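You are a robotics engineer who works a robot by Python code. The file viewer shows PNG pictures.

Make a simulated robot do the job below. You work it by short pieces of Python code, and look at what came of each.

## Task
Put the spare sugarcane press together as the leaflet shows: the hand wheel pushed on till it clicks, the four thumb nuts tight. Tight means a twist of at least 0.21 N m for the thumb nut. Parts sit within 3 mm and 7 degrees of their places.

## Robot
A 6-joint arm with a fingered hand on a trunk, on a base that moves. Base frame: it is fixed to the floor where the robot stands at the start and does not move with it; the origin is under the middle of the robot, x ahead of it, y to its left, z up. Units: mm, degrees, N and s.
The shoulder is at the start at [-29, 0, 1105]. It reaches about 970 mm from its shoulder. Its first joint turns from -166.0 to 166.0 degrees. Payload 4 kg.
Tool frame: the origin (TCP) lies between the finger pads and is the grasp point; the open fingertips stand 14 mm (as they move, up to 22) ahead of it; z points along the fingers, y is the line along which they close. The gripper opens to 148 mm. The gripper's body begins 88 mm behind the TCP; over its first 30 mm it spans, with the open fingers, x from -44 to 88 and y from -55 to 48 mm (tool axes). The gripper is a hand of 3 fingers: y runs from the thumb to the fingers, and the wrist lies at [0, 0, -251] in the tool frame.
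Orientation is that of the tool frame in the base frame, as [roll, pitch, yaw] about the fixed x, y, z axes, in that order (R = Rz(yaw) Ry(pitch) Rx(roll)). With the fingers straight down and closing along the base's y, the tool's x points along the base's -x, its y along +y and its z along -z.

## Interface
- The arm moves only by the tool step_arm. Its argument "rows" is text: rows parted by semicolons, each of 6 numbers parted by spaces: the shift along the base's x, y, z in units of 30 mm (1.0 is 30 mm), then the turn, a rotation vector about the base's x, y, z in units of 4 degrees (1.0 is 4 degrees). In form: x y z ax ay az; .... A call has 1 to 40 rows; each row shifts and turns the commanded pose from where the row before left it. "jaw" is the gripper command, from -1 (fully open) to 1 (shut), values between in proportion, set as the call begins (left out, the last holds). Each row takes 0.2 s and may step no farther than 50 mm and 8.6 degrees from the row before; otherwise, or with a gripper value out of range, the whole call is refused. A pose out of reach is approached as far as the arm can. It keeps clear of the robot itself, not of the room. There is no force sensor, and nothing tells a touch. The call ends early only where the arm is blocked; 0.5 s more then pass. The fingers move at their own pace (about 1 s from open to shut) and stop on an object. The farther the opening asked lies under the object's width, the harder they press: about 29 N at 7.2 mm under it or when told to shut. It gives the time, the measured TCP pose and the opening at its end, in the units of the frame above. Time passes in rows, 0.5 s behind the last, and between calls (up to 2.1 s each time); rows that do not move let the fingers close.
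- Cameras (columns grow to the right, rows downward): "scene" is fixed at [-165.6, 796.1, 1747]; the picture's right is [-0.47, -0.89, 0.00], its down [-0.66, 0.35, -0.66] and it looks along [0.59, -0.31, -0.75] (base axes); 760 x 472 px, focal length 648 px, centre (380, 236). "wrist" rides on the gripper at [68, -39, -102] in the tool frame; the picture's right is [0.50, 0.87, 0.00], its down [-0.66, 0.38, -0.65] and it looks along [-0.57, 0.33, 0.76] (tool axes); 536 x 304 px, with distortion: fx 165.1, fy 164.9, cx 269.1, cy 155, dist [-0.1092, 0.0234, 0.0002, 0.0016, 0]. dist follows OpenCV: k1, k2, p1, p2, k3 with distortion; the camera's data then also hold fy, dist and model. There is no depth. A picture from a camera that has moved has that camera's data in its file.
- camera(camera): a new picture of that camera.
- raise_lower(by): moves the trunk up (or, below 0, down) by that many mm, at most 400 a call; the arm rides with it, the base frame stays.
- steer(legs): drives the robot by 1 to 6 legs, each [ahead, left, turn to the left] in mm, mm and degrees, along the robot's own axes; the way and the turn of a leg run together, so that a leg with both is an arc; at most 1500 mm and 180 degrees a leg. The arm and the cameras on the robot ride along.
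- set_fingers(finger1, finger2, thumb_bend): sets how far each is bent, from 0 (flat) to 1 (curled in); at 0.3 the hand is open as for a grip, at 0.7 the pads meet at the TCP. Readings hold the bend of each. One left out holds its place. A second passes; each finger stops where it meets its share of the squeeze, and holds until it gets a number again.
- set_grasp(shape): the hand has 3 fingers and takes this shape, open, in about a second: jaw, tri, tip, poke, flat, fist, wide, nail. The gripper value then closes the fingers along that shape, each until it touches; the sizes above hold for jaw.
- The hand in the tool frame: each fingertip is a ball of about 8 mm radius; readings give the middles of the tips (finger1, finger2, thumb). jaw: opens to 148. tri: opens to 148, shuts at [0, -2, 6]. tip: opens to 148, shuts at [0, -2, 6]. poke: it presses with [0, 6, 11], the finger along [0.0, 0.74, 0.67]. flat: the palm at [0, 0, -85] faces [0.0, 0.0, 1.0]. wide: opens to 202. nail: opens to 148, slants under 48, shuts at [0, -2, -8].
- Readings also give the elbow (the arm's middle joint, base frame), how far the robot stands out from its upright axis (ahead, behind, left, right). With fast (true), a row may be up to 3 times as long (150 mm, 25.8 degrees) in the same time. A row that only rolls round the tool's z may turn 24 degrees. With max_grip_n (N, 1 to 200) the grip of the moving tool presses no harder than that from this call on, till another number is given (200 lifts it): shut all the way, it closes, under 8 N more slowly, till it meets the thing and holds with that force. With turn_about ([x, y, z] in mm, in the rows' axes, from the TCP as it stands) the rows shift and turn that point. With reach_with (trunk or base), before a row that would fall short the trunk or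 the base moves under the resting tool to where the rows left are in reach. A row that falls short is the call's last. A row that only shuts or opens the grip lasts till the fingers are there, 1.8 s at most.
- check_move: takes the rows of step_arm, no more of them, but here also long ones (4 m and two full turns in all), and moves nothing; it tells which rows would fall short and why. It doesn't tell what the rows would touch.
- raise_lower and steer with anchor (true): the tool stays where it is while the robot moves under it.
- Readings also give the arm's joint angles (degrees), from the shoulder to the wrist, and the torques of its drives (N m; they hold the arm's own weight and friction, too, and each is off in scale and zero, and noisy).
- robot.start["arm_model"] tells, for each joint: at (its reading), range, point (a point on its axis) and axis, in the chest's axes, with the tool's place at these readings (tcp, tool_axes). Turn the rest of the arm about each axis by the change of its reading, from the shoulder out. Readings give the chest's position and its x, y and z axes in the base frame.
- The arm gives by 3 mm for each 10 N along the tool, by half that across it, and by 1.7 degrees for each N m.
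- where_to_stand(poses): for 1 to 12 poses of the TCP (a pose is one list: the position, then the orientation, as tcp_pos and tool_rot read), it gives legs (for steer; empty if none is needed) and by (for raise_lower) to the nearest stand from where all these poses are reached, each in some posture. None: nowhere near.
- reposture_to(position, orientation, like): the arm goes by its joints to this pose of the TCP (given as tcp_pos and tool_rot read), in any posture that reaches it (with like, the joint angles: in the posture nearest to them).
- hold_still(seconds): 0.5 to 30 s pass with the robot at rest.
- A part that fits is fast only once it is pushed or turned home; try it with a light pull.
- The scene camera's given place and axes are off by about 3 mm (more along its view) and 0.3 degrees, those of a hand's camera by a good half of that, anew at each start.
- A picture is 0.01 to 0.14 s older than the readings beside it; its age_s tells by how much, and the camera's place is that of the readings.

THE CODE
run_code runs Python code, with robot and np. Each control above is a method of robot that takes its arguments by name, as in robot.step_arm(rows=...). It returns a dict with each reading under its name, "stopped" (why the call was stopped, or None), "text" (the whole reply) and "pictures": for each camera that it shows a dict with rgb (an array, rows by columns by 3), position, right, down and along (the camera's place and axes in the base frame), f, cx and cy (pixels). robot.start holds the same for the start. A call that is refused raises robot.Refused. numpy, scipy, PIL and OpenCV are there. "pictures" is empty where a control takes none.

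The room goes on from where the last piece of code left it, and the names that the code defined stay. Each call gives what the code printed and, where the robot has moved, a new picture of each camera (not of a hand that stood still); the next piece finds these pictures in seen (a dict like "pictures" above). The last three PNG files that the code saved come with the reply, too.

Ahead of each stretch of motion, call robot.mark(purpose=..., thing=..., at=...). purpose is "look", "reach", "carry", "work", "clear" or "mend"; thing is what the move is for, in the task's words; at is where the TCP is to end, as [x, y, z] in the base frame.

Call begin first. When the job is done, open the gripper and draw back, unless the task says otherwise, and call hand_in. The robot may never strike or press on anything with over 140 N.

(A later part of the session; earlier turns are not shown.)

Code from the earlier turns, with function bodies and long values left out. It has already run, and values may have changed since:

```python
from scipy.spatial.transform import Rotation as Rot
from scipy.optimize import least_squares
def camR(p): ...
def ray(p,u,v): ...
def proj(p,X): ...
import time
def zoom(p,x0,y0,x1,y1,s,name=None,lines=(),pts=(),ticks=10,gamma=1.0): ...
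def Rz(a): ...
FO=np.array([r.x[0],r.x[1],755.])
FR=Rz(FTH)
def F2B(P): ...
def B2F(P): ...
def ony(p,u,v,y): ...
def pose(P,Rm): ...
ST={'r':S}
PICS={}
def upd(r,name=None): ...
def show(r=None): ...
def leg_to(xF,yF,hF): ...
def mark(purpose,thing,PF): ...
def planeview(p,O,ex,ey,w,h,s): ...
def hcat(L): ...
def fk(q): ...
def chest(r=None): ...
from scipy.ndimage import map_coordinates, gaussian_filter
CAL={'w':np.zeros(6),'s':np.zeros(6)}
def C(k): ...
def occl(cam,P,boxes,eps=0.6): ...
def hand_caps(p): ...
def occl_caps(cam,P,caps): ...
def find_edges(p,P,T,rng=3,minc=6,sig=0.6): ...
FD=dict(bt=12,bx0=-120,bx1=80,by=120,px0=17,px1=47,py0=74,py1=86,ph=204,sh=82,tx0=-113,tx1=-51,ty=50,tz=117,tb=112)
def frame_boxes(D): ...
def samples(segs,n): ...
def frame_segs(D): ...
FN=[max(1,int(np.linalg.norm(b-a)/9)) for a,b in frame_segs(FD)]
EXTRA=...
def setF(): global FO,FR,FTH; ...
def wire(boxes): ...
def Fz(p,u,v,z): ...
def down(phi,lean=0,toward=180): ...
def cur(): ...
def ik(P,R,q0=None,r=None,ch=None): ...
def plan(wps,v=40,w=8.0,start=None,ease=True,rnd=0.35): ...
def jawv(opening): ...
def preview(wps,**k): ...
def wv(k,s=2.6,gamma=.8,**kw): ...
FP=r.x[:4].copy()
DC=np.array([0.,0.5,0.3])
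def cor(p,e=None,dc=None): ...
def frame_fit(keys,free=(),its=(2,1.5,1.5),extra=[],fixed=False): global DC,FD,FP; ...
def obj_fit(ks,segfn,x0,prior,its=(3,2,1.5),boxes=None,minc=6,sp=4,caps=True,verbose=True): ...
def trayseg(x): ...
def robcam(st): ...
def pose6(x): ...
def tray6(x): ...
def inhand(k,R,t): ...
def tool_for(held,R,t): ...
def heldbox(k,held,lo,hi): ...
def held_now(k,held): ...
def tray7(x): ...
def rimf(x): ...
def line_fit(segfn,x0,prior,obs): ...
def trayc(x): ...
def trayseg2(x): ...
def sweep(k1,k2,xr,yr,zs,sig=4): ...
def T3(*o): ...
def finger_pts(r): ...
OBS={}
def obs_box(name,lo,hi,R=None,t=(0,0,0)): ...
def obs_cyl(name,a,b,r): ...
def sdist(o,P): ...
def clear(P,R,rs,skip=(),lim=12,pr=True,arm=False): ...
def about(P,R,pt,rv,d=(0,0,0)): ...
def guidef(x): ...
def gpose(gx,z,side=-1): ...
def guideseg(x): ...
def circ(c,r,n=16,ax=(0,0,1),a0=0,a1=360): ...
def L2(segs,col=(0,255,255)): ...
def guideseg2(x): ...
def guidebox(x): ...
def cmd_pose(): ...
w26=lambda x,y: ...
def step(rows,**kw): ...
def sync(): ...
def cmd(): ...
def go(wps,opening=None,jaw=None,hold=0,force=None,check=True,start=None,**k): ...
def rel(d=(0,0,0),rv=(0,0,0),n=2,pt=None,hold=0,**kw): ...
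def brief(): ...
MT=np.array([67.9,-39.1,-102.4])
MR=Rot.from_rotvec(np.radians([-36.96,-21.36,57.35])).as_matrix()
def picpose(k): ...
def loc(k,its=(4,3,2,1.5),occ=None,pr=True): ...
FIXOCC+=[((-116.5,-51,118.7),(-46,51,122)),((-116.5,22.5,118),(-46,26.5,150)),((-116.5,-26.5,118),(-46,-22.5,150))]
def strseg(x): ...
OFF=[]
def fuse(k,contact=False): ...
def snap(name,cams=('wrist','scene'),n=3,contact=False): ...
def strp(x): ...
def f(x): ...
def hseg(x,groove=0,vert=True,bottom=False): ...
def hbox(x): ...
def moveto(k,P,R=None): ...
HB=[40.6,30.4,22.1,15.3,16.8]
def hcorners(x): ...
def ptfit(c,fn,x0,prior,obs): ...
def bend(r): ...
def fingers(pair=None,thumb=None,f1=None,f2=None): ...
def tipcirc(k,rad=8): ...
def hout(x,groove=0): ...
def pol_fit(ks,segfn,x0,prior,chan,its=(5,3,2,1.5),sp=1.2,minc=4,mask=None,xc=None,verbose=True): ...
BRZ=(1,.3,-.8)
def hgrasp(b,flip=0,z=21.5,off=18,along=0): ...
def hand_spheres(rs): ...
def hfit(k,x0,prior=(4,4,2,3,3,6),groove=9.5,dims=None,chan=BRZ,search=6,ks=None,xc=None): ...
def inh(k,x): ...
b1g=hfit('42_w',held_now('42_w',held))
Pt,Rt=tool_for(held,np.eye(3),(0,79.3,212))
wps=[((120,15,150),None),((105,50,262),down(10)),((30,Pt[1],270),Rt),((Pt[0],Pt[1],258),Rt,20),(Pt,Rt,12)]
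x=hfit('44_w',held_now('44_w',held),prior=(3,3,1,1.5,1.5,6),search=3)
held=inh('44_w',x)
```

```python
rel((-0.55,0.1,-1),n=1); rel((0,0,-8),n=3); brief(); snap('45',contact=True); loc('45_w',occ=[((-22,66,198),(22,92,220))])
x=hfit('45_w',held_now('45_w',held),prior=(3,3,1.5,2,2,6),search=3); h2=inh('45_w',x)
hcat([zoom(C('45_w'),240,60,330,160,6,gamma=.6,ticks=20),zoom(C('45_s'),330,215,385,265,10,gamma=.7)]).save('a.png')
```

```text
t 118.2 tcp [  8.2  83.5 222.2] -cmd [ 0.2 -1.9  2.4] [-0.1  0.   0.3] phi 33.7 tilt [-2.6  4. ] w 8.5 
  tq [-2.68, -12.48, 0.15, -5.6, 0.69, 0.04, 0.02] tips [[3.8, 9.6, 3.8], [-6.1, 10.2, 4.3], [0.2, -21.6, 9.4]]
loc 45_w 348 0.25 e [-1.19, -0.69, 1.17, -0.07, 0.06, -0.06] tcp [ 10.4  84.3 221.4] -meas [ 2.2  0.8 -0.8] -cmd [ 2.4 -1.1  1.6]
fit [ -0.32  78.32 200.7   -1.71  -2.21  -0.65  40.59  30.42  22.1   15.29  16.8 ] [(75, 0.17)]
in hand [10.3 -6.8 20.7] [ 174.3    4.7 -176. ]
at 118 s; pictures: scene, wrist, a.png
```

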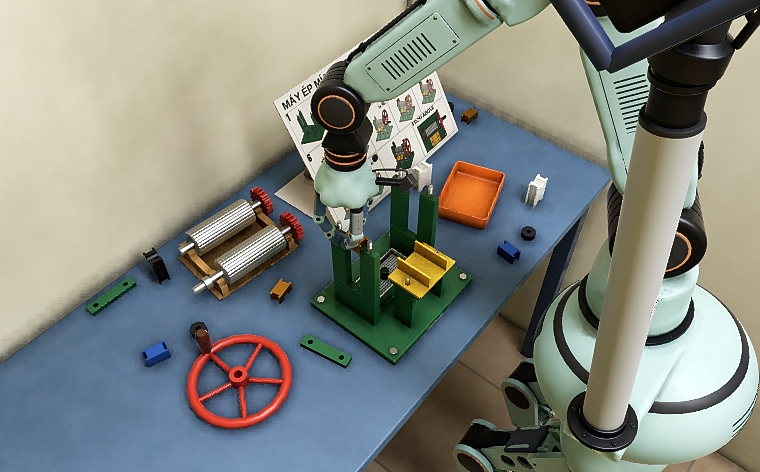

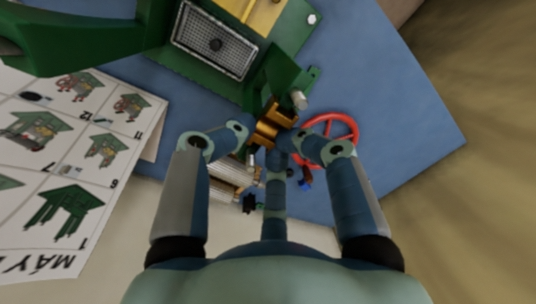

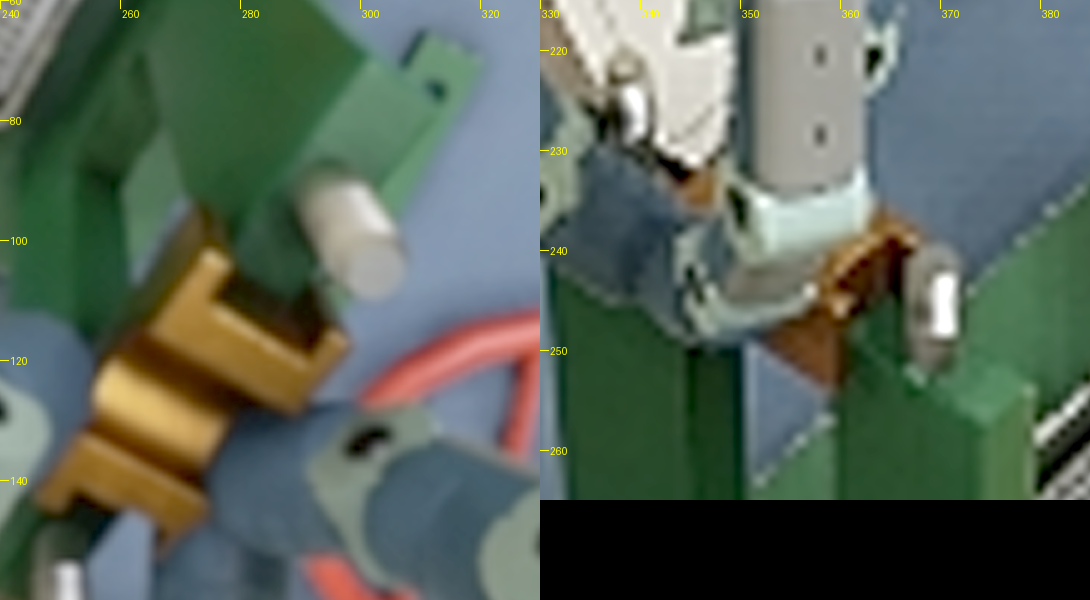

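```python
P0,R0=cmd()
clear(P0+[2,-1,-63],R0,[12,12,22],lim=15); clear(P0+[2,-1,-63],R0,[24,24,32],lim=15)
go([(P0+[0,-0.8,-6],R0,6),(P0+[0,-0.8,-32],R0,11)]); brief()
```

```text
clear: [('postLB', -5.0, 'f2m', 0), ('postLF', -1.1, 'f1m', 0), ('studLF', 5.6, 'f1p', 0), ('studLB', 9.4, 'f2p', 0)]
clear: [('postLF', -0.5, 'f1m', 0), ('postLB', 1.6, 'f2m', 0), ('studLF', 5.6, 'f1p', 0), ('studLB', 9.7, 'palm', 0)]
t 119.7 tcp [  8.1  84.7 188.4] -cmd [0.  0.2 0.6] [-0.1  0.   0.3] phi 33.7 tilt [-2.6  4. ] w 8.6 
  tq [-2.15, -12.68, 0.23, -3.6, 0.25, 0.81, 0.09] tips [[3.9, 9.7, 3.7], [-6.2, 9.7, 5.4], [0.4, -21.0, 9.0]]
at 120 s; pictures: scene, wrist
```

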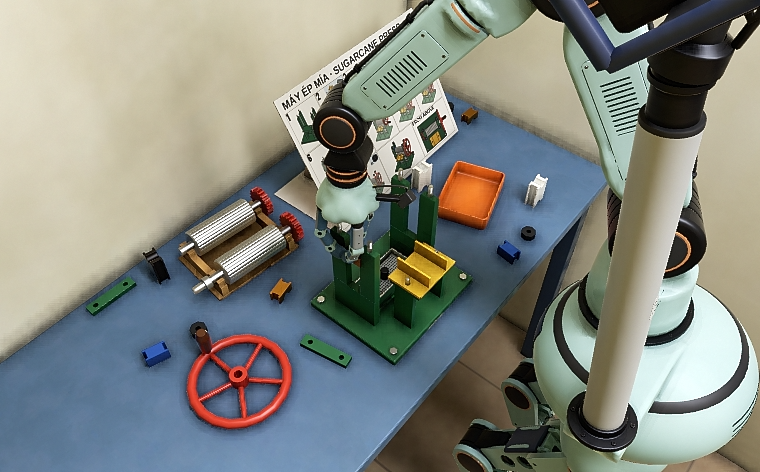

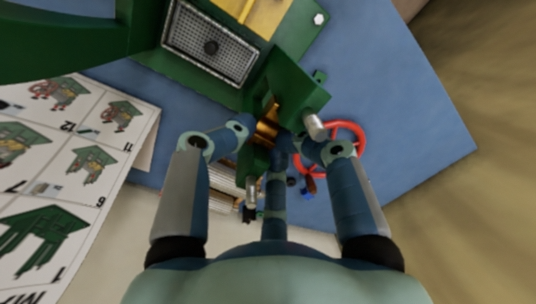

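```python
P0,R0=cmd()
go([(P0+[0.5,0,-28],R0,11)]); brief()
mark('clear','lower bearing block',(10,88,270))
step(['0 0 0 0 0 0'],jaw=jawv(46)); brief(); snap('46'); loc('46_w',occ=[])
hcat([zoom(C('46_w'),200,30,350,180,4,gamma=.6,ticks=20),zoom(C('46_s'),325,235,385,305,9,gamma=.6)]).save('a.png')
```

```text
t 120.8 tcp [  8.7  85.6 160.8] -cmd [0.1 1.1 1. ] [-0.1  0.1  0.3] phi 33.7 tilt [-2.7  4. ] w 8.6 
  tq [-2.03, -14.94, 0.17, -5.35, 0.32, -0.25, 0.07] tips [[5.3, 10.0, 3.6], [-6.5, 9.7, 3.8], [0.4, -21.0, 9.0]]
t 122.1 tcp [  8.7  85.7 160.9] -cmd [0.2 1.2 1.1] [-0.   0.   0.3] phi 33.6 tilt [-2.6  4.1] w 46.4 
  tq [-1.46, -14.11, 0.14, -5.13, 0.15, 0.08, 0.03] tips [[26.1, 15.6, 6.0], [-25.7, 15.9, 4.9], [0.3, -31.9, 6.1]]
loc 46_w 344 0.29 e [-1.31, -0.32, 1.35, -0.03, 0.05, -0.08] tcp [ 11.2  84.2 159.7] -meas [ 2.5 -1.6 -1.3] -cmd [ 2.6 -0.4 -0.2]
at 122 s; pictures: scene, wrist, a.png
```

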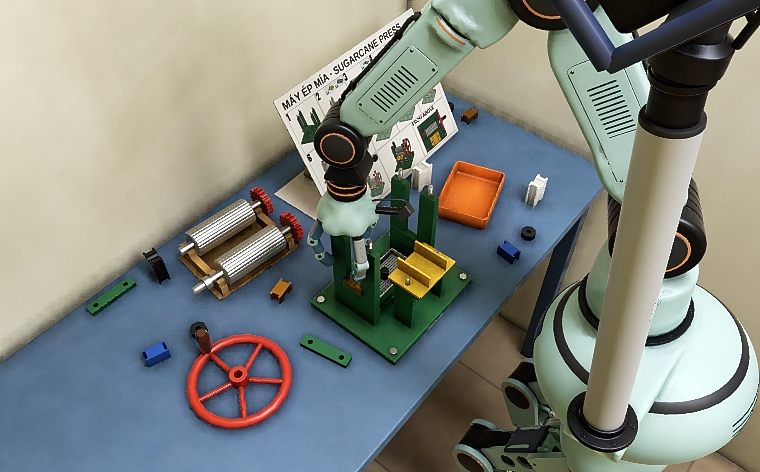

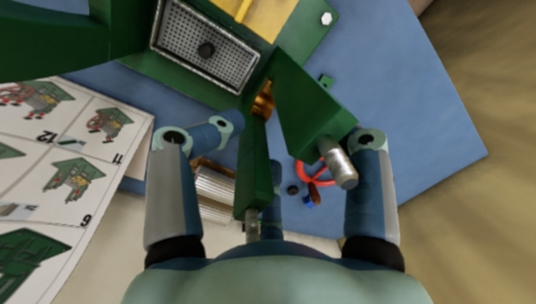

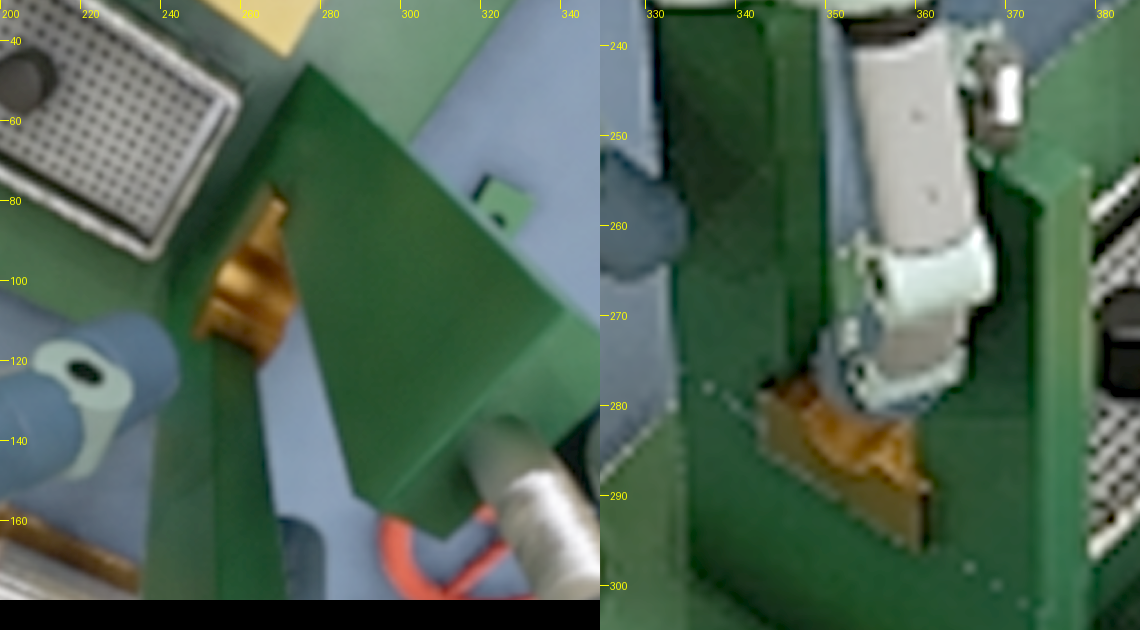

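```python
def frame_fit(keys,free=(),its=(1.5,1.2),ps=.7,rs=.12):
    global FP,FD,DC
    E0=[]
    for k in keys:
        p=PICS[k]; e=p.get('e',np.zeros(6)).copy()
        if k[-1]=='w':
            Pc=p['position']; Rt=Rot.from_euler('xyz',p['rot'],degrees=True).as_matrix(); c0=camR(p)
            E0.append(np.r_[c0@(p['tcp']+Rt@MT-Pc)/2,np.degrees(Rot.from_matrix((Rt@MR).T@c0.T).as_rotvec())/2])
        else: E0.append(np.zeros(6))
    x=np.r_[FP,CAL['w'],CAL['s'],DC,[FD[k] for k in free],np.concatenate([PICS[k].get('e',np.zeros(6)) for k in keys])]; nf=19+len(free)
    def un(x):
        D=dict(FD); D.update(zip(free,x[19:nf])); P,T=samples(frame_segs(D),FN); R=Rz(x[3])
        cams=[cor(PICS[k],(x[4:10] if k[-1]=='w' else x[10:16])+x[nf+6*i:nf+6*i+6],x[16:19]) for i,k in enumerate(keys)]
        return D,P,P@R.T+x[:3],T@R.T,cams
    for rng in its:
        D,Pf,P,T,cams=un(x); M=[]
        for k,c in zip(keys,cams):
            uv,n,ok,b=find_edges(c,P,T,rng); late=int(k.split('_')[0])>19
            ok&=~occl((c['position']-x[:3])@Rz(x[3]),Pf,frame_boxes(D)+EXTRA+PICS[k].get('occ',[])+(FIXOCC if late else []))
            if 'tcp' in c: ok&=~occl_caps(c['position'],P,hand_caps(c))
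            M.append((uv[ok],n[ok],ok,np.minimum(b[ok]/20,1)))
        def f(xx):
            D,Pf,P,T,cams=un(xx)
            o=[((proj(c,P[m[2]])-m[0])*m[1]).sum(1)*m[3]/0.4 for c,m in zip(cams,M)]
            o=[np.sign(a)*np.sqrt(np.log1p(a*a))*.5 for a in o]
            pn=np.concatenate([(xx[nf+6*i:nf+6*i+6]-E0[i])/(np.array([ps]*3+[rs]*3) if k[-1]=='w' else 1e-3) for i,k in enumerate(keys)])
            return np.r_[np.concatenate(o),xx[4:7]/1.8,xx[7:10]/.25,xx[10:13]/3,xx[13:16]/.3,xx[16:18]/.6,xx[18]/.3,pn]
        x=least_squares(f,x,x_scale='jac',max_nfev=12).x
    D,Pf,P,T,cams=un(x)
    print('rms',[(k,round(float(np.median(np.abs(((proj(c,P[m[2]])-m[0])*m[1]).sum(1)))),2)) for k,c,m in zip(keys,cams,M)])
    FP=x[:4].copy(); CAL['w']=x[4:10].copy(); CAL['s']=x[10:16].copy(); DC=x[16:19].copy(); FD={k:round(float(v),2) for k,v in D.items()}
    for i,k in enumerate(keys): PICS[k]['e']=x[nf+6*i:nf+6*i+6].copy()
    with np.printoptions(precision=2): print('FP',FP,'w',CAL['w'],'s',CAL['s'],DC,'\n',FD,'\n',(x[nf:].reshape(-1,6)-E0)[1:].std(0))
    setF()
t0=time.time()
frame_fit(['0_s','1_w','3_w','8_w','9_w','14_w','15_w','19_w','23_w','25_w','31_w','32_w','38_w','39_w','43_w','44_w','46_w'],free=['px0','px1','py0','py1','ph','sh','tx0','tx1','tz','ty','bt'])
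print(time.time()-t0)
s7=C('7_s'); zoom(s7,200,0,460,200,5,'a.png',gamma=.7,ticks=20)
```

```text
rms [('0_s', 0.13), ('1_w', 0.34), ('3_w', 0.34), ('8_w', 0.21), ('9_w', 0.18), ('14_w', 0.18), ('15_w', 0.35), ('19_w', 0.22), ('23_w', 0.26), ('25_w', 0.23), ('31_w', 0.25), ('32_w', 0.22), ('38_w', 0.31), ('39_w', 0.24), ('43_w', 0.19), ('44_w', 0.21), ('46_w', 0.24)]
FP [476.53 439.14 758.99  22.4 ] w [-1.64 -1.09 -1.13  0.11  0.05 -0.11] s [ 1.3   0.24 -3.3   0.19 -0.34 -0.03] [-0.89 -0.18 -0.16] 
 {'bt': 11.86, 'bx0': -120.0, 'bx1': 80.0, 'by': 120.0, 'px0': 15.59, 'px1': 46.93, 'py0': 72.61, 'py1': 85.76, 'ph': 205.4, 'sh': 81.95, 'tx0': -112.76, 'tx1': -51.0, 'ty': 50.17, 'tz': 118.58, 'tb': 112.0} 
 [0.4  0.33 0.31 0.06 0.03 0.04]
26.99642300605774
at 122 s; pictures: a.png
```

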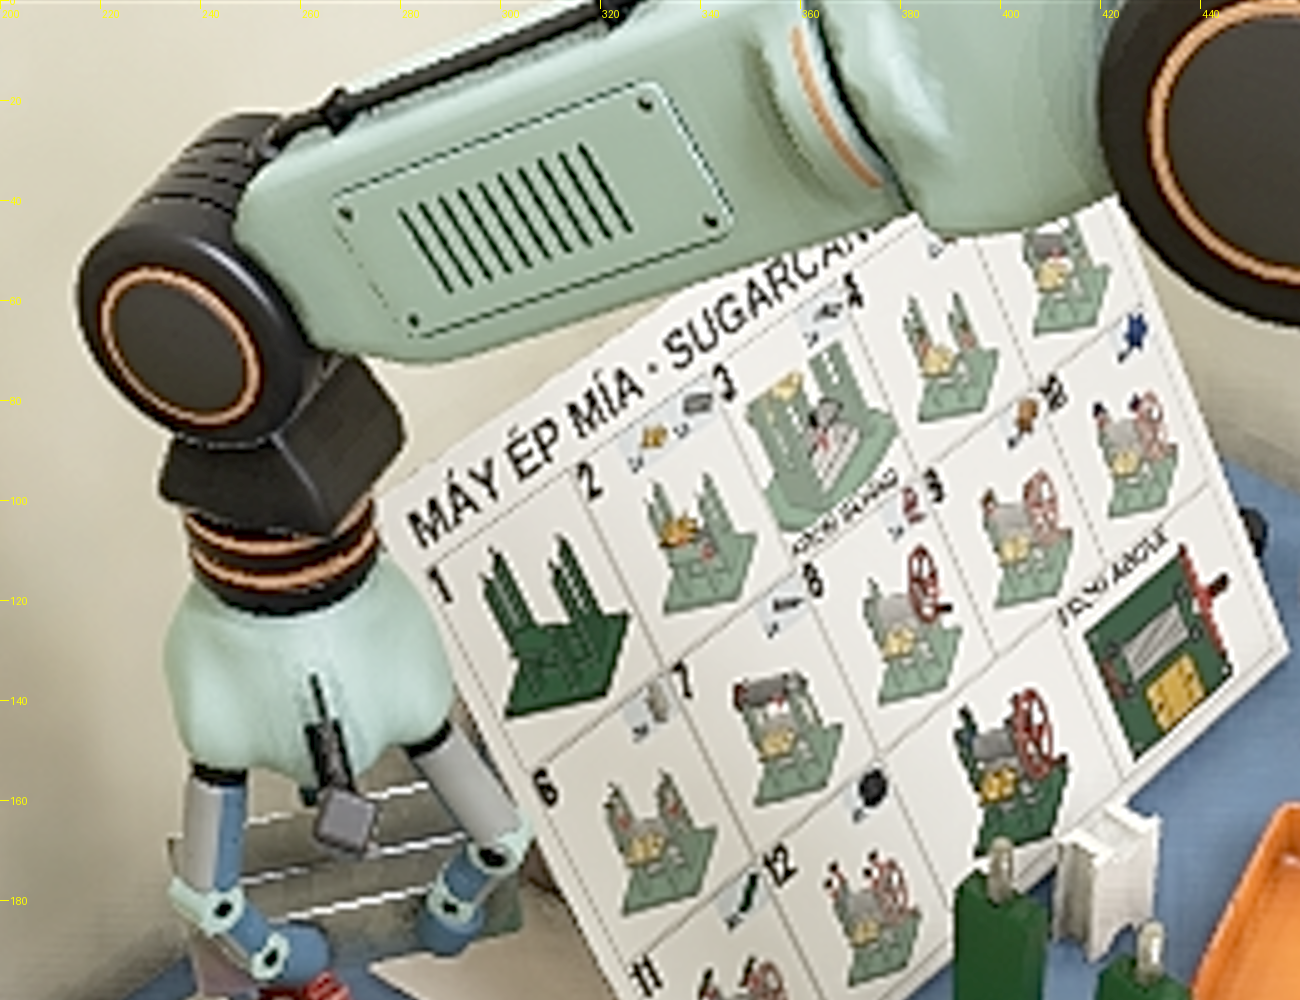

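```python
def enh(k,x0,y0,x1,y1,s,**kw):
    p=dict(C(k)); a=p['rgb'].astype(float); r=a[int(y0):int(y1),int(x0):int(x1)]; lo,hi=np.percentile(r,3),np.percentile(r,97); p['rgb']=np.clip((a-lo)/(hi-lo)*255,0,255).astype(np.uint8); return zoom(p,x0,y0,x1,y1,s,**kw)
vl=lambda x,y:(F2B([[x,y,0],[x,y,150],[x,y,300],[x,y,450],[x,y,600]]),(255,0,255,150))
hcat([enh('0_s',385,0,455,95,6,lines=[vl(420,-588)]),enh('0_w',195,170,255,260,6,lines=[vl(420,-588)]),enh('2_w',330,160,410,250,6,lines=[vl(420,750)])]).save('a.png')
hcat([enh('4_w',0,140,130,260,5.5,ticks=20),enh('5_w',0,0,10,10,1),enh('34_w',340,0,536,200,3.3,ticks=20)]).save('b.png')
```

```text
at 122 s; pictures: a.png, b.png
```

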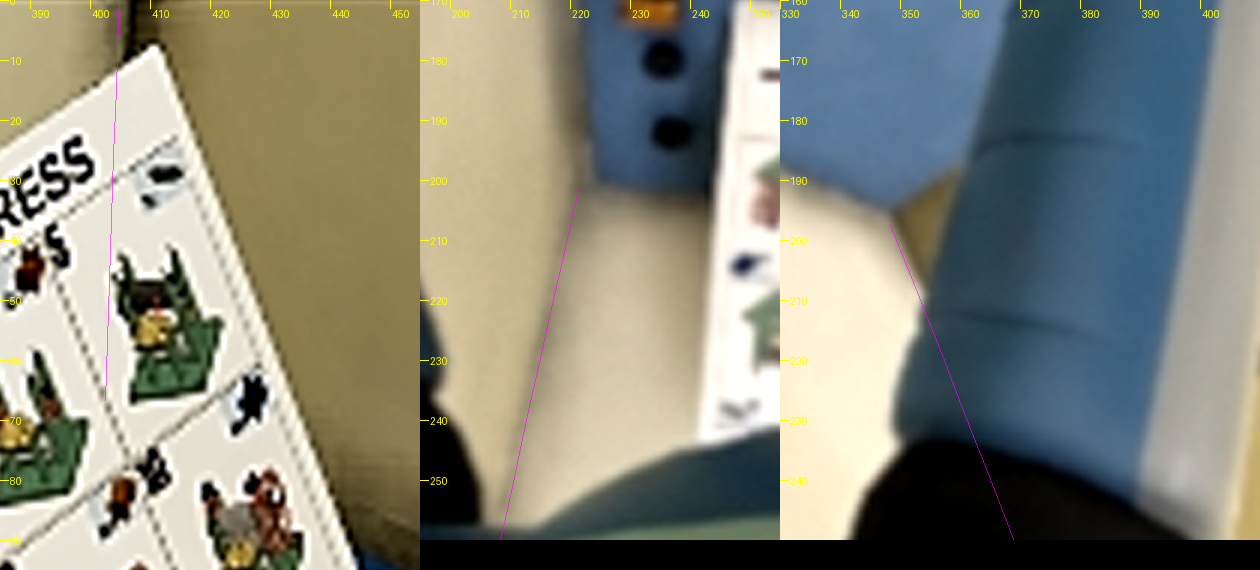

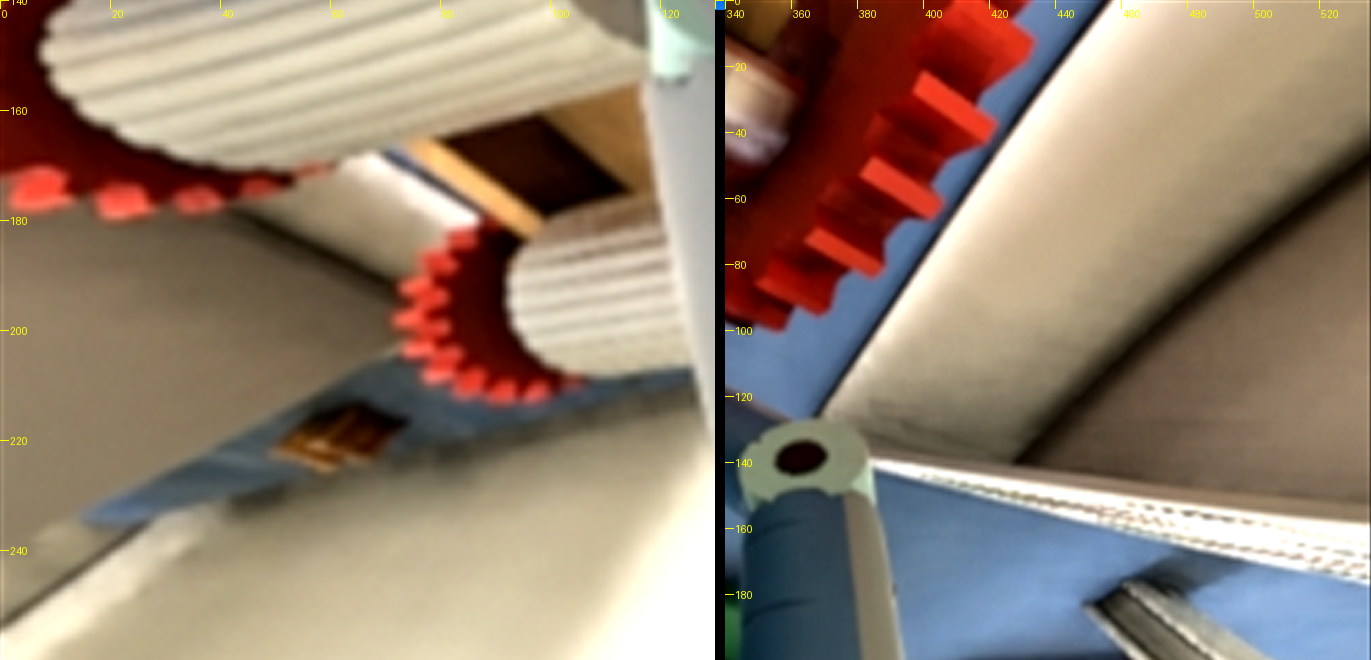

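```python
s0=C('0_s')
hcat([zoom(C('43_w'),70,235,115,280,9,gamma=.7),zoom(C('25_w'),340,20,420,70,6,gamma=.7),zoom(C('6_w'),90,190,150,304,4,gamma=.7)]).save('a.png')
print('TL',T3(('0_s',273,101.2),('1_w',218.5,216.5),('43_w',91.5,258.5)),T3(('0_s',273,101.2),('1_w',218.5,216.5)))
print('TR',T3(('0_s',411,7.5),('1_w',10,156)))
print('gusset foot',Fz(C('3_w'),204,159.5,3),Fz(C('3_w'),183,146,3),Fz(s0,304,175,3),Fz(s0,312,180,3),Fz(C('34_w'),428,140,3),Fz(C('34_w'),534,47,3))
for y in(-120,-130): print(y,[ony(C('4_w'),*uv,y) for uv in[(72,203),(36,229),(0,255)]],ony(s0,305.5,164,y))
print('bronze4',T3(('4_w',62,219.5),('3_w',194.3,189.7)))
for k,L in(('3_w',[(189,192),(194,195),(200,188),(196,185)]),('4_w',[(50,223),(58,226),(74,217),(64,213)])): print([Fz(C(k),*uv,z).round().tolist() for uv,z in zip(L,(17,17,0,0))])
for y in(-584,-588,-592): print(ony(s0,406.8,4,y))
for uv in [(498,314),(540,341),(654,412)]: print('wall/floor',Fz(s0,*uv,-FO[2]))
print('back edge',Fz(s0,150,254,0),Fz(s0,280,160,0),Fz(C('4_w'),450,121,0),Fz(C('3_w'),240,156.5,0))
```

```text
TL (array([298.6, -40.9, 263.6]), array([-0.1,  0.5, -0. ,  0.5, -0.6, -0.5])) (array([298.8, -41.6, 263.2]), array([ 0.1,  0.5, -0.2,  0.3]))
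TR (array([ 315.9, -472.9,  256.1]), array([-0.1,  0.2, -0.5,  0. ]))
gusset foot [ 331.4 -125.4    3. ] [ 255.7 -119.5    3. ] [ 329.2 -122.4    3. ] [ 304.7 -122.2    3. ] [ 165.4 -124.4    3. ] [ 254.1 -120.8    3. ]
-120 [array([ 325.3, -120. ,   23.9]), array([ 318.7, -120. ,   80.1]), array([ 318.5, -120. ,  115.6])] [ 317.6 -120.    44.2]
-130 [array([ 327.6, -130. ,   20.6]), array([ 320.8, -130. ,   77.9]), array([ 320.7, -130. ,  114.1])] [ 328.8 -130.    30.6]
bronze4 (array([ 375.2, -285.1,   12.3]), array([-0.3, -0.1,  0.1,  0. ]))
[[364.0, -307.0, 17.0], [387.0, -312.0, 17.0], [391.0, -277.0, 0.0], [371.0, -271.0, 0.0]]
[[372.0, -324.0, 17.0], [392.0, -329.0, 17.0], [390.0, -277.0, 0.0], [366.0, -277.0, 0.0]]
[ 410.9 -584.   183.3]
[ 413.9 -588.   180.5]
[ 416.9 -592.   177.7]
wall/floor [  -0.3 -594.  -759. ]
wall/floor [-157.5 -592.2 -759. ]
wall/floor [-535.1 -594.5 -759. ]
back edge [407.5 233.9   0. ] [ 407.4 -125.2    0. ] [398.6 591.8   0. ] [411.9 -38.4   0. ]
at 122 s; pictures: a.png
```

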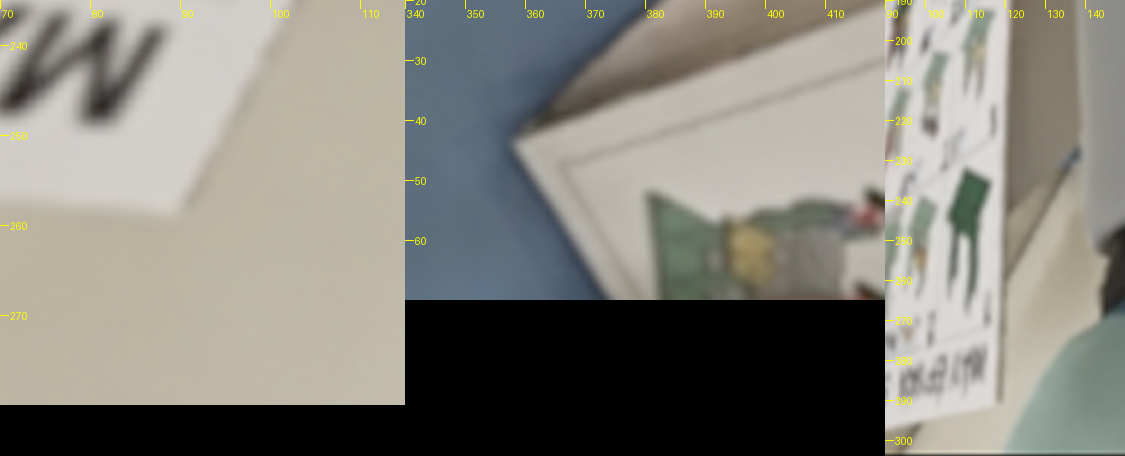

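```python
st7=ST['r']['robot x, y, heading']
def ell(q,st,n=24):
    o=[]
    for el in(-30,0,30):
        a=np.radians(np.linspace(0,360,n*2)); e=np.radians(el)
        P=np.stack([q[0]+q[2]*np.cos(a)*np.cos(e),q[3]*np.sin(a)*np.cos(e),q[1]+q[4]*np.sin(e)+0*a],1)@Rz(st[2]).T+[st[0],st[1],0]; o.append(P)
    return o
hcat([zoom(C('7_s'),500,240,760,472,2.5,gamma=.8,ticks=20),zoom(C('17_w'),0,150,160,304,4,gamma=.6,ticks=20)]).save('a.png')
hcat([zoom(C('38_w'),180,120,330,270,4,gamma=.6,ticks=20),zoom(C('21_w'),170,160,330,270,4,gamma=.6,ticks=20)]).save('b.png')
print(robot.where_to_stand(poses=[pose((361,-290,21),FR@down(-60,2.5,0))])['text'])
```

```text
legs: [[150.0, -75.0, 0.0]]
by: -200.0
at 122 s; pictures: scene, wrist, a.png, b.png
```

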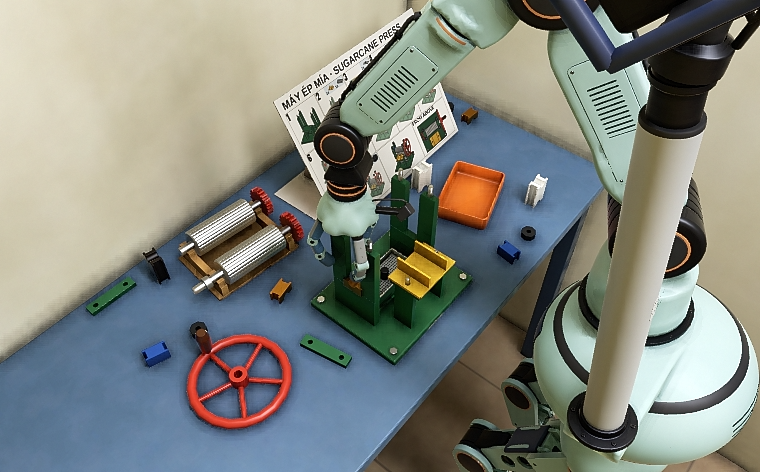

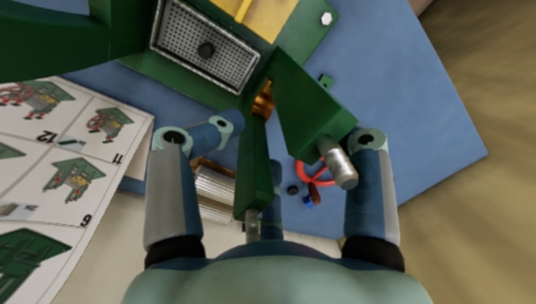

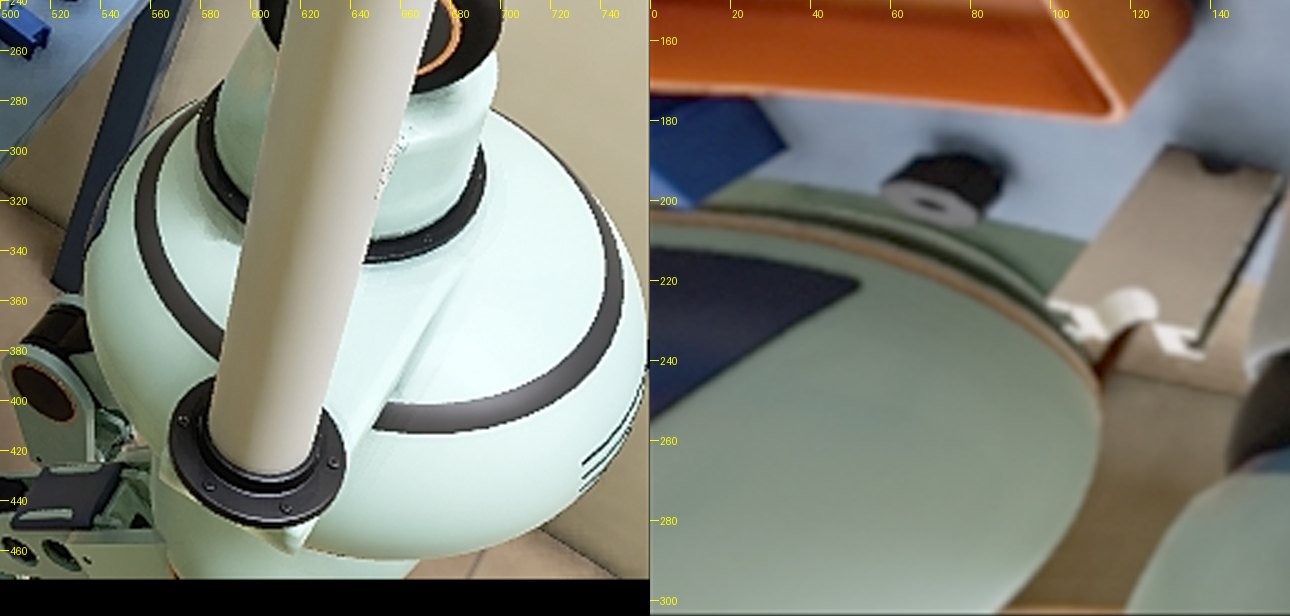

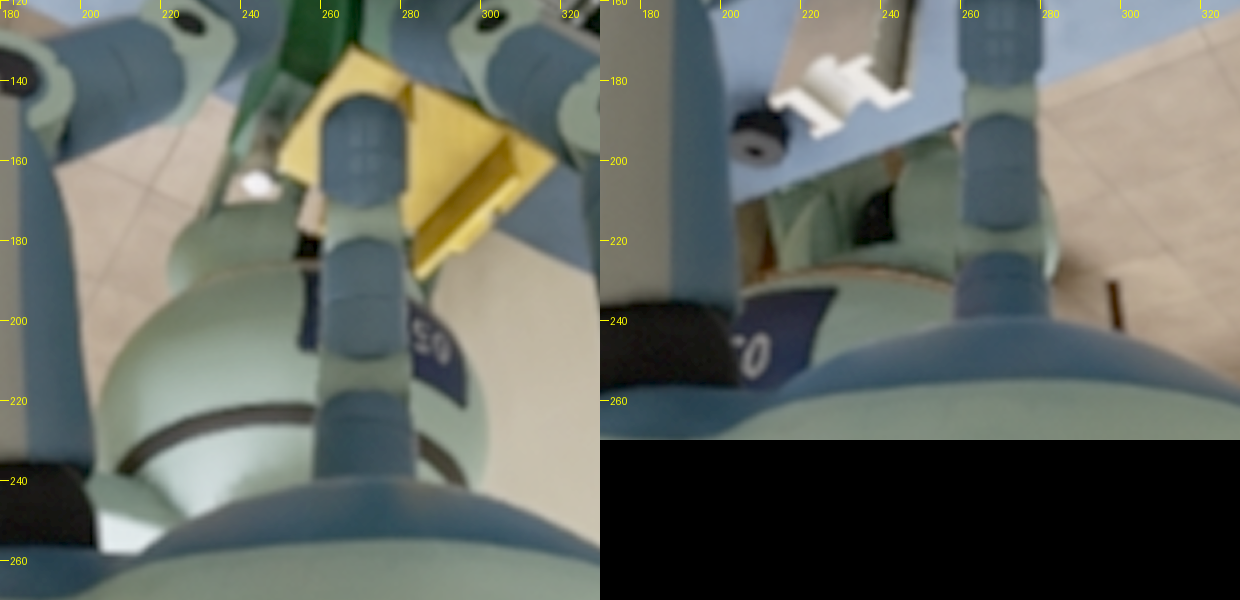

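```python
SIL={'7_s':[(534,350),(541,322),(560,295),(578,281),(700,286),(730,310),(752,345),(758,385),(733,435),(690,458),(650,463)],'17_w':[(112.5,255),(108,275),(88,301)],'38_w':[(204.5,225),(215,200),(235,188),(301.5,230),(297,208)]}
def rs(q):
    o=[]; Rr=Rz(st7[2]); D=np.array([1/q[2],1/q[3],1/q[4]])
    for k,sil in SIL.items():
        c=C(k)
        for uv in sil:
            oo=(Rr.T@(c['position']-[st7[0],st7[1],0])-[q[0],0,q[1]])*D; d=Rr.T@ray(c,*uv)*D; d/=np.linalg.norm(d); o.append((np.linalg.norm(np.cross(oo,d))-1)*180)
    return np.array(o)
r=least_squares(rs,[-100,780,190,190,180]); print(r.x,r.fun)
print('front edge',Fz(s0,362,468,0),Fz(s0,611,174,0),Fz(C('21_w'),300,178,0),Fz(C('17_w'),60,200.5,0))
print(ST['r']['chest position'],ST['r']['chest axes'],st7)
```

```text
[-104.7  817.2  167.5  167.5  139.7] [ 2.3 -0.4 -3.6 -4.5 -2.6  0.8  3.7  4.4 -0.4 -5.3 -4.6 -2.5  1.7  2.5 -2.2  2.4  0.3 -0.   6.9]
front edge [-194.1  290.7    0. ] [-189.1 -563.9    0. ] [-194.1 -441.3    0. ] [-190.3 -240.9    0. ]
[155.1, 177.5, 1108.1] [[0.9123, 0.3811, -0.1496], [-0.3855, 0.9227, 0.0], [0.138, 0.0577, 0.9887]] [208.7, 200.2, 22.9]
at 122 s; pictures: none, as the robot has not moved
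```

```python
obs_box('backwall',(417,-1000,-700),(600,1000,1500)); obs_box('rightwall',(-1000,-800,-700),(600,-592,1500))
obs_box('leaflet',(0,-473,0),(3,-40,300),Rot.from_euler('y',28.5,degrees=True).as_matrix(),(156,0,0))
for n,y in(('gus1',-122),('gus2',-392)): obs_box(n,(-60,y-2,0),(0,y+2,262),Rot.from_euler('y',-6.5,degrees=True).as_matrix(),(331,0,0))
obs_box('foot',(157,-473,0),(343,-40,3)); obs_box('lowL',(-20.3,68,82),(20.3,90.4,99))
P0,R0=cmd()
wps=[(P0+[0,1,60],R0,22),(P0+[4,1,112],down(25))]
clear(*plan(wps,start=cmd()),31,lim=10)
go(wps); 
mark('reach','lower bearing block',(361,-290,21))
def drive(x,y,h=0):
    r=upd(robot.steer(legs=[leg_to(x,y,h)])); sync(); OFF.clear(); show(); return r
drive(-285,-265)
```

```text
clear: [('postLF', 1.9, 'f1m', 0), ('postLB', 5.4, 'f2m', 0), ('studLF', 5.7, 'f1p', 0), ('studLB', 8.8, 'f2m', 3)]
t 126.4 stop None tcpF [ 69.2 -63.  269.8] rot [179.8, -0.1, -162.9] w 45.3 bend [0.58, 0.58, 0.58] 
 tips [[27.6, 15.6, 5.9], [-27.0, 15.6, 5.3], [-0.1, -30.9, 6.3]] 
 q [-30.0, 7.7, 0.0, 111.5, -5.1, 53.5, -52.1] tq [-1.28, -12.18, 0.21, -6.48, 0.15, 0.08, -0.01] 
 robotF [-286.8 -264.2] -0.4 chestF [-344.9 -265.4  349.7] [-256.0, 61.0] [421.0, 290.0, 332.0, 260.0]
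at 126 s; pictures: scene, wrist
```

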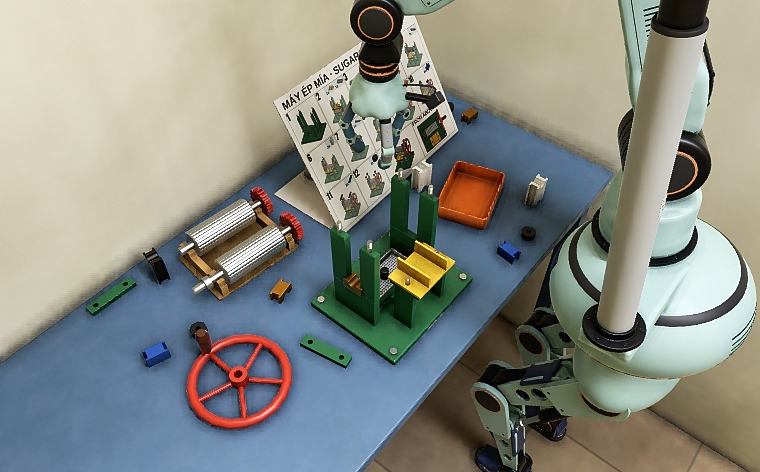

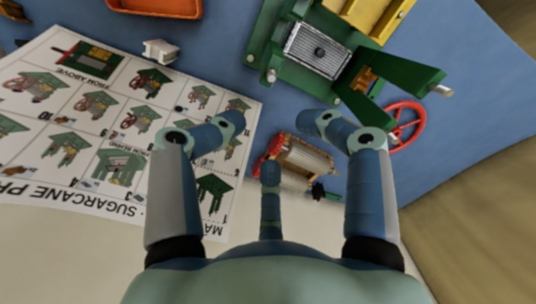

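```python
snap('47',('wrist',)); loc('47_w')
def leaf(p,s=3.2):
    TL=np.array([300,-41,263.]); BL=np.array([157,-41,2.]); ey=(BL-TL)/np.linalg.norm(BL-TL)
    return planeview(p,TL-ey*5+[0,5,0],[0,-1,0],ey,440,310,s)
leaf(C('47_w'),3).save('a.png')
print('TL',T3(('0_s',273,101.2),('1_w',218.5,216.5),('43_w',91.5,258.5),('47_w',227,242)))
R75=down(-75,2,0); R60=down(-60,2.5,0)
wps=[((200,-200,310),down(-30,5,180)),((330,-285,318),down(-70,3,180)),((359,-290,290),down(-75),25),((359,-290,170),down(-75)),((360,-290,85),R75)]
clear(*plan(wps,start=cmd()),24,arm=True,lim=25); preview(wps)
clear([361,-290,21.5],R60,38,arm=True,lim=25); print(ik(np.array([361,-290,21.5]),R60))
```

```text
loc 47_w 502 0.44 e [0.0, -0.81, 0.16, -0.03, -0.04, -0.05] tcp [ 69.4 -64.  270.6] -meas [ 0.2 -1.   0.7] -cmd [ 0.5 -1.1  0.7]
TL (array([298.7, -41. , 263.3]), array([-0.1,  0.6, -0. ,  0.4, -0.5, -0.7, -0.1,  0.5]))
clear: [('backwall', -3.8, 'wrist', 21), ('leaflet', 4.2, 'thp', 17)]
21 rows; qmin [-29.9   7.6   0.   44.5  -5.1  53.4 -52.3] qmax [  1.9  58.2   0.  111.5   0.3  82.   12.9] end [ 1.8 58.2  0.  50.1  0.2 65.1 12.9] err 0.0
clear: [('backwall', -6.9, 'wrist', 0), ('leaflet', -1.2, 'forearm', 0), ('foot', 1.8, 'thd', 0), ('table', 2.1, 'f1d', 0)]
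(array([ 1.8, 65.1,  0. , 46.6,  0.2, 62.2, -2.1]), 1.9540740848887652e-13)
at 126 s; pictures: a.png
```

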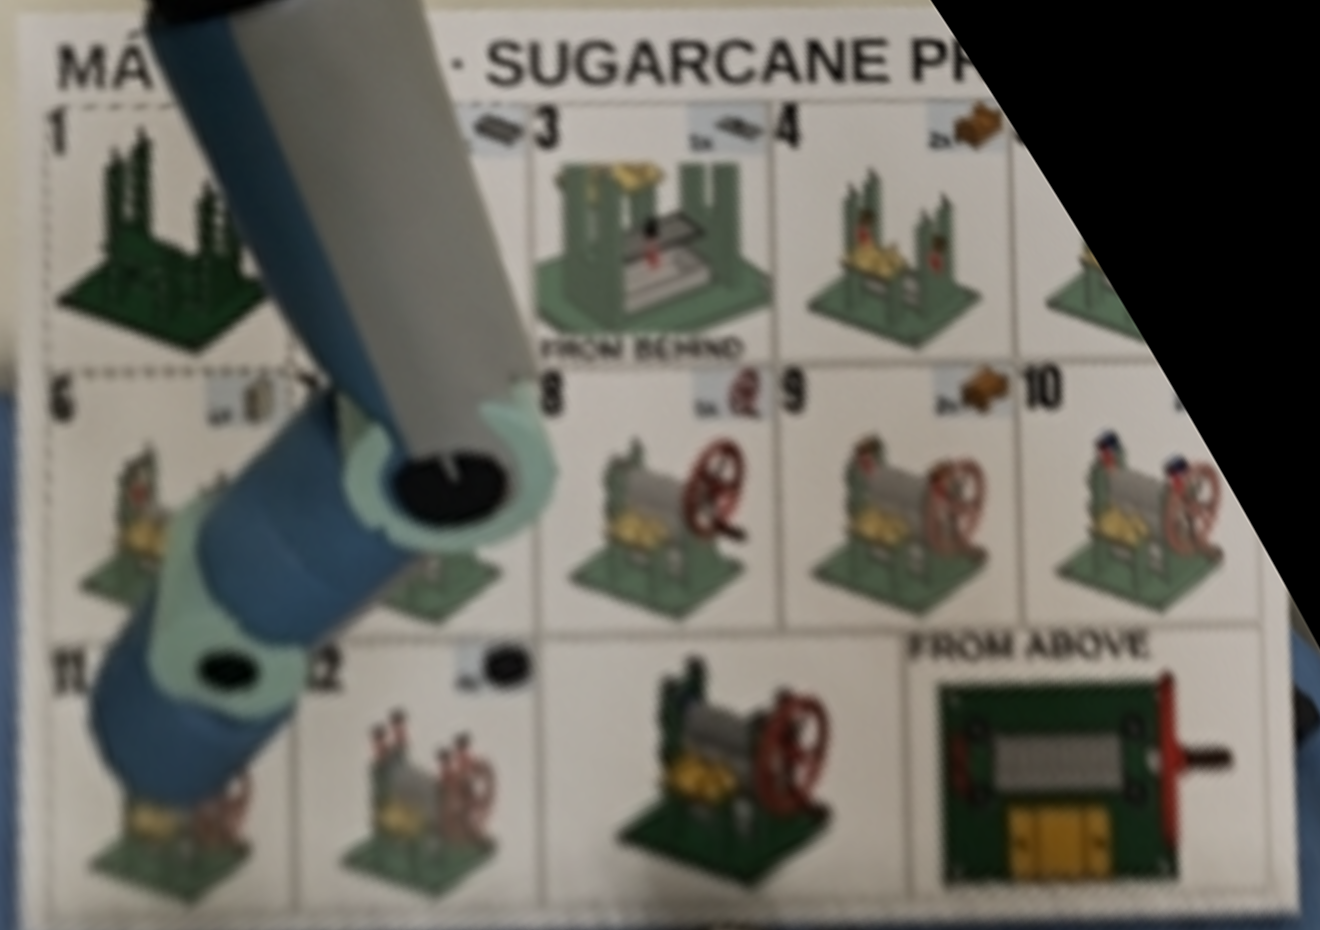

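```python
_hs=hand_spheres
def hand_spheres(rs):
    N,Q,r=_hs(rs); r=r.copy(); r[-2:]=(38,38); return N,Q,r
import inspect
def clear(P,R,rs,skip=(),lim=12,pr=True,arm=False,extra=None):
    P=np.atleast_2d(P); R=np.array(R).reshape(-1,3,3); N,Q,rad=hand_spheres(rs); best={}; q=None
    if extra is not None: N=N+['held']*len(extra[0]); Q=np.r_[Q,extra[0]]; rad=np.r_[rad,extra[1]]
    for i,(p,r) in enumerate(zip(P,R)):
        X=p+Q@r.T; N2=N; rad2=rad
        if arm:
            q,e=ik(p,r,q); c,Cm=chest(); pts=B2F(c+fk(q)[2]@Cm.T); fa=np.linspace(pts[5],pts[4],16); fb=np.linspace(pts[4],pts[3],4); ua=np.linspace(pts[3],pts[1],8)
            X=np.r_[X,fa,fb,ua]; N2=N+['forearm']*16+['elbow']*4+['upper']*8; rad2=np.r_[rad,[38]*16,[60]*12]
        for k,o in OBS.items():
            if k in skip: continue
            d=sdist(o,X)-rad2; j=d.argmin()
            if d[j]<best.get(k,(1e9,))[0]: best[k]=(round(float(d[j]),1),N2[j],i)
    L=sorted([(v,k) for k,v in best.items() if v[0]<lim])
    if pr: print('clear:',[(k,)+v for v,k in L])
    return min(v[0] for v in best.values())
go(wps[:2]+[((360,-290,262),down(-75),22)],opening=30); brief(); snap('48')
wv('48_w',lines=[F2B(circ((375,-290,17),20))]+[(F2B([[300,y,263] for y in np.linspace(-41,-473,10)]),(0,255,255)),(F2B([[409,y,0] for y in np.linspace(0,-570,10)]),(255,255,0))]).save('a.png')
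```

```text
t 130.1 tcp [ 361.  -290.1  261.5] -cmd [ 1.  -0.1 -0.5] [-0.1 -0.2  0.3] phi -74.7 tilt [ 0.2 -0.1] w 31.0 
  tq [-0.56, -23.61, 0.23, -7.2, 0.09, 0.0, 0.01] tips [[20.3, 10.9, 6.4], [-20.6, 11.5, 6.9], [-0.9, -23.2, 5.8]]
at 130 s; pictures: scene, wrist, a.png
```

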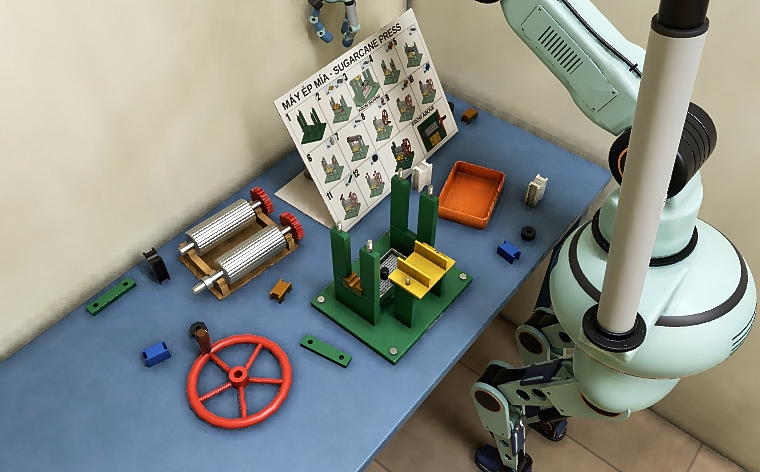

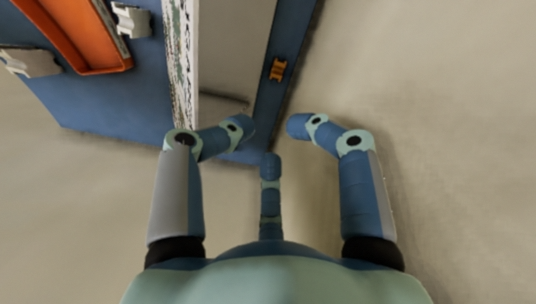

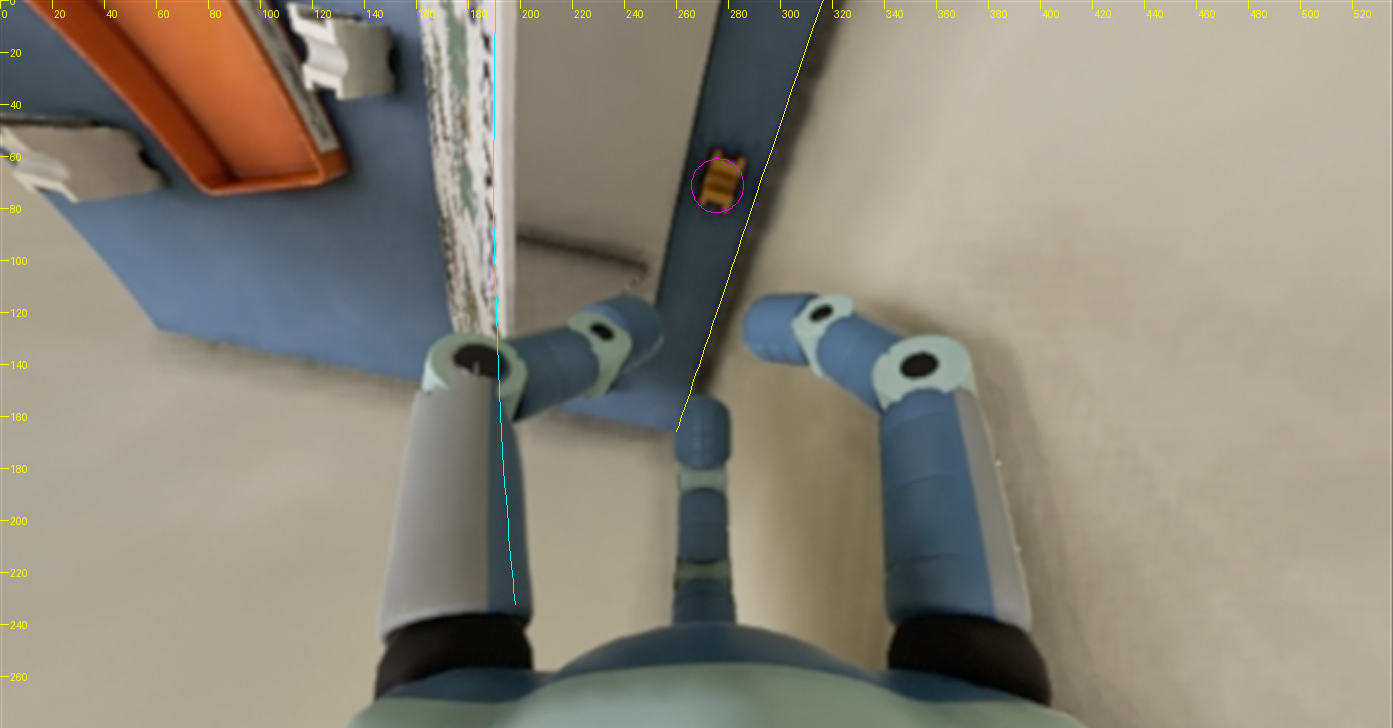

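```python
print(Fz(C('48_w'),197.7,60,261),Fz(C('48_w'),197.7,110,261))
obs_box('leaflet',(0,-473,0),(5,-40,301),Rot.from_euler('y',28.7,degrees=True).as_matrix(),(156,0,0))
b2=hfit('48_w',np.array([377,-286,0,0,0,90.]),prior=(4,4,.01,.01,.01,6))
R82=down(-82)
wps=[((361.5,-287,240),R82,14),((361.5,-287,120),R82,20)]
clear(*plan(wps,start=cmd()),20,arm=True,lim=20)
go(wps,opening=24); brief()
```

```text
[ 303.7 -240.5  261. ] [ 304.3 -272.8  261. ]
fit [ 376.84 -285.97    0.     -0.      0.     85.25   40.6    30.43   22.12   15.29   16.8 ] [(80, 0.29)]
clear: [('leaflet', 6.3, 'thp', 4), ('backwall', 6.9, 'body', 10)]
t 132.5 tcp [ 361.6 -289.   118.9] -cmd [ 0.1 -2.  -1.1] [-0.2  0.1 -0.2] phi -82.2 tilt [-0.1 -0.2] w 24.0 
  tq [-0.59, -23.2, 0.16, -6.75, 0.11, -0.01, 0.05] tips [[16.9, 10.0, 6.3], [-17.7, 9.1, 6.0], [-0.1, -19.9, 6.8]]
at 133 s; pictures: scene, wrist
```

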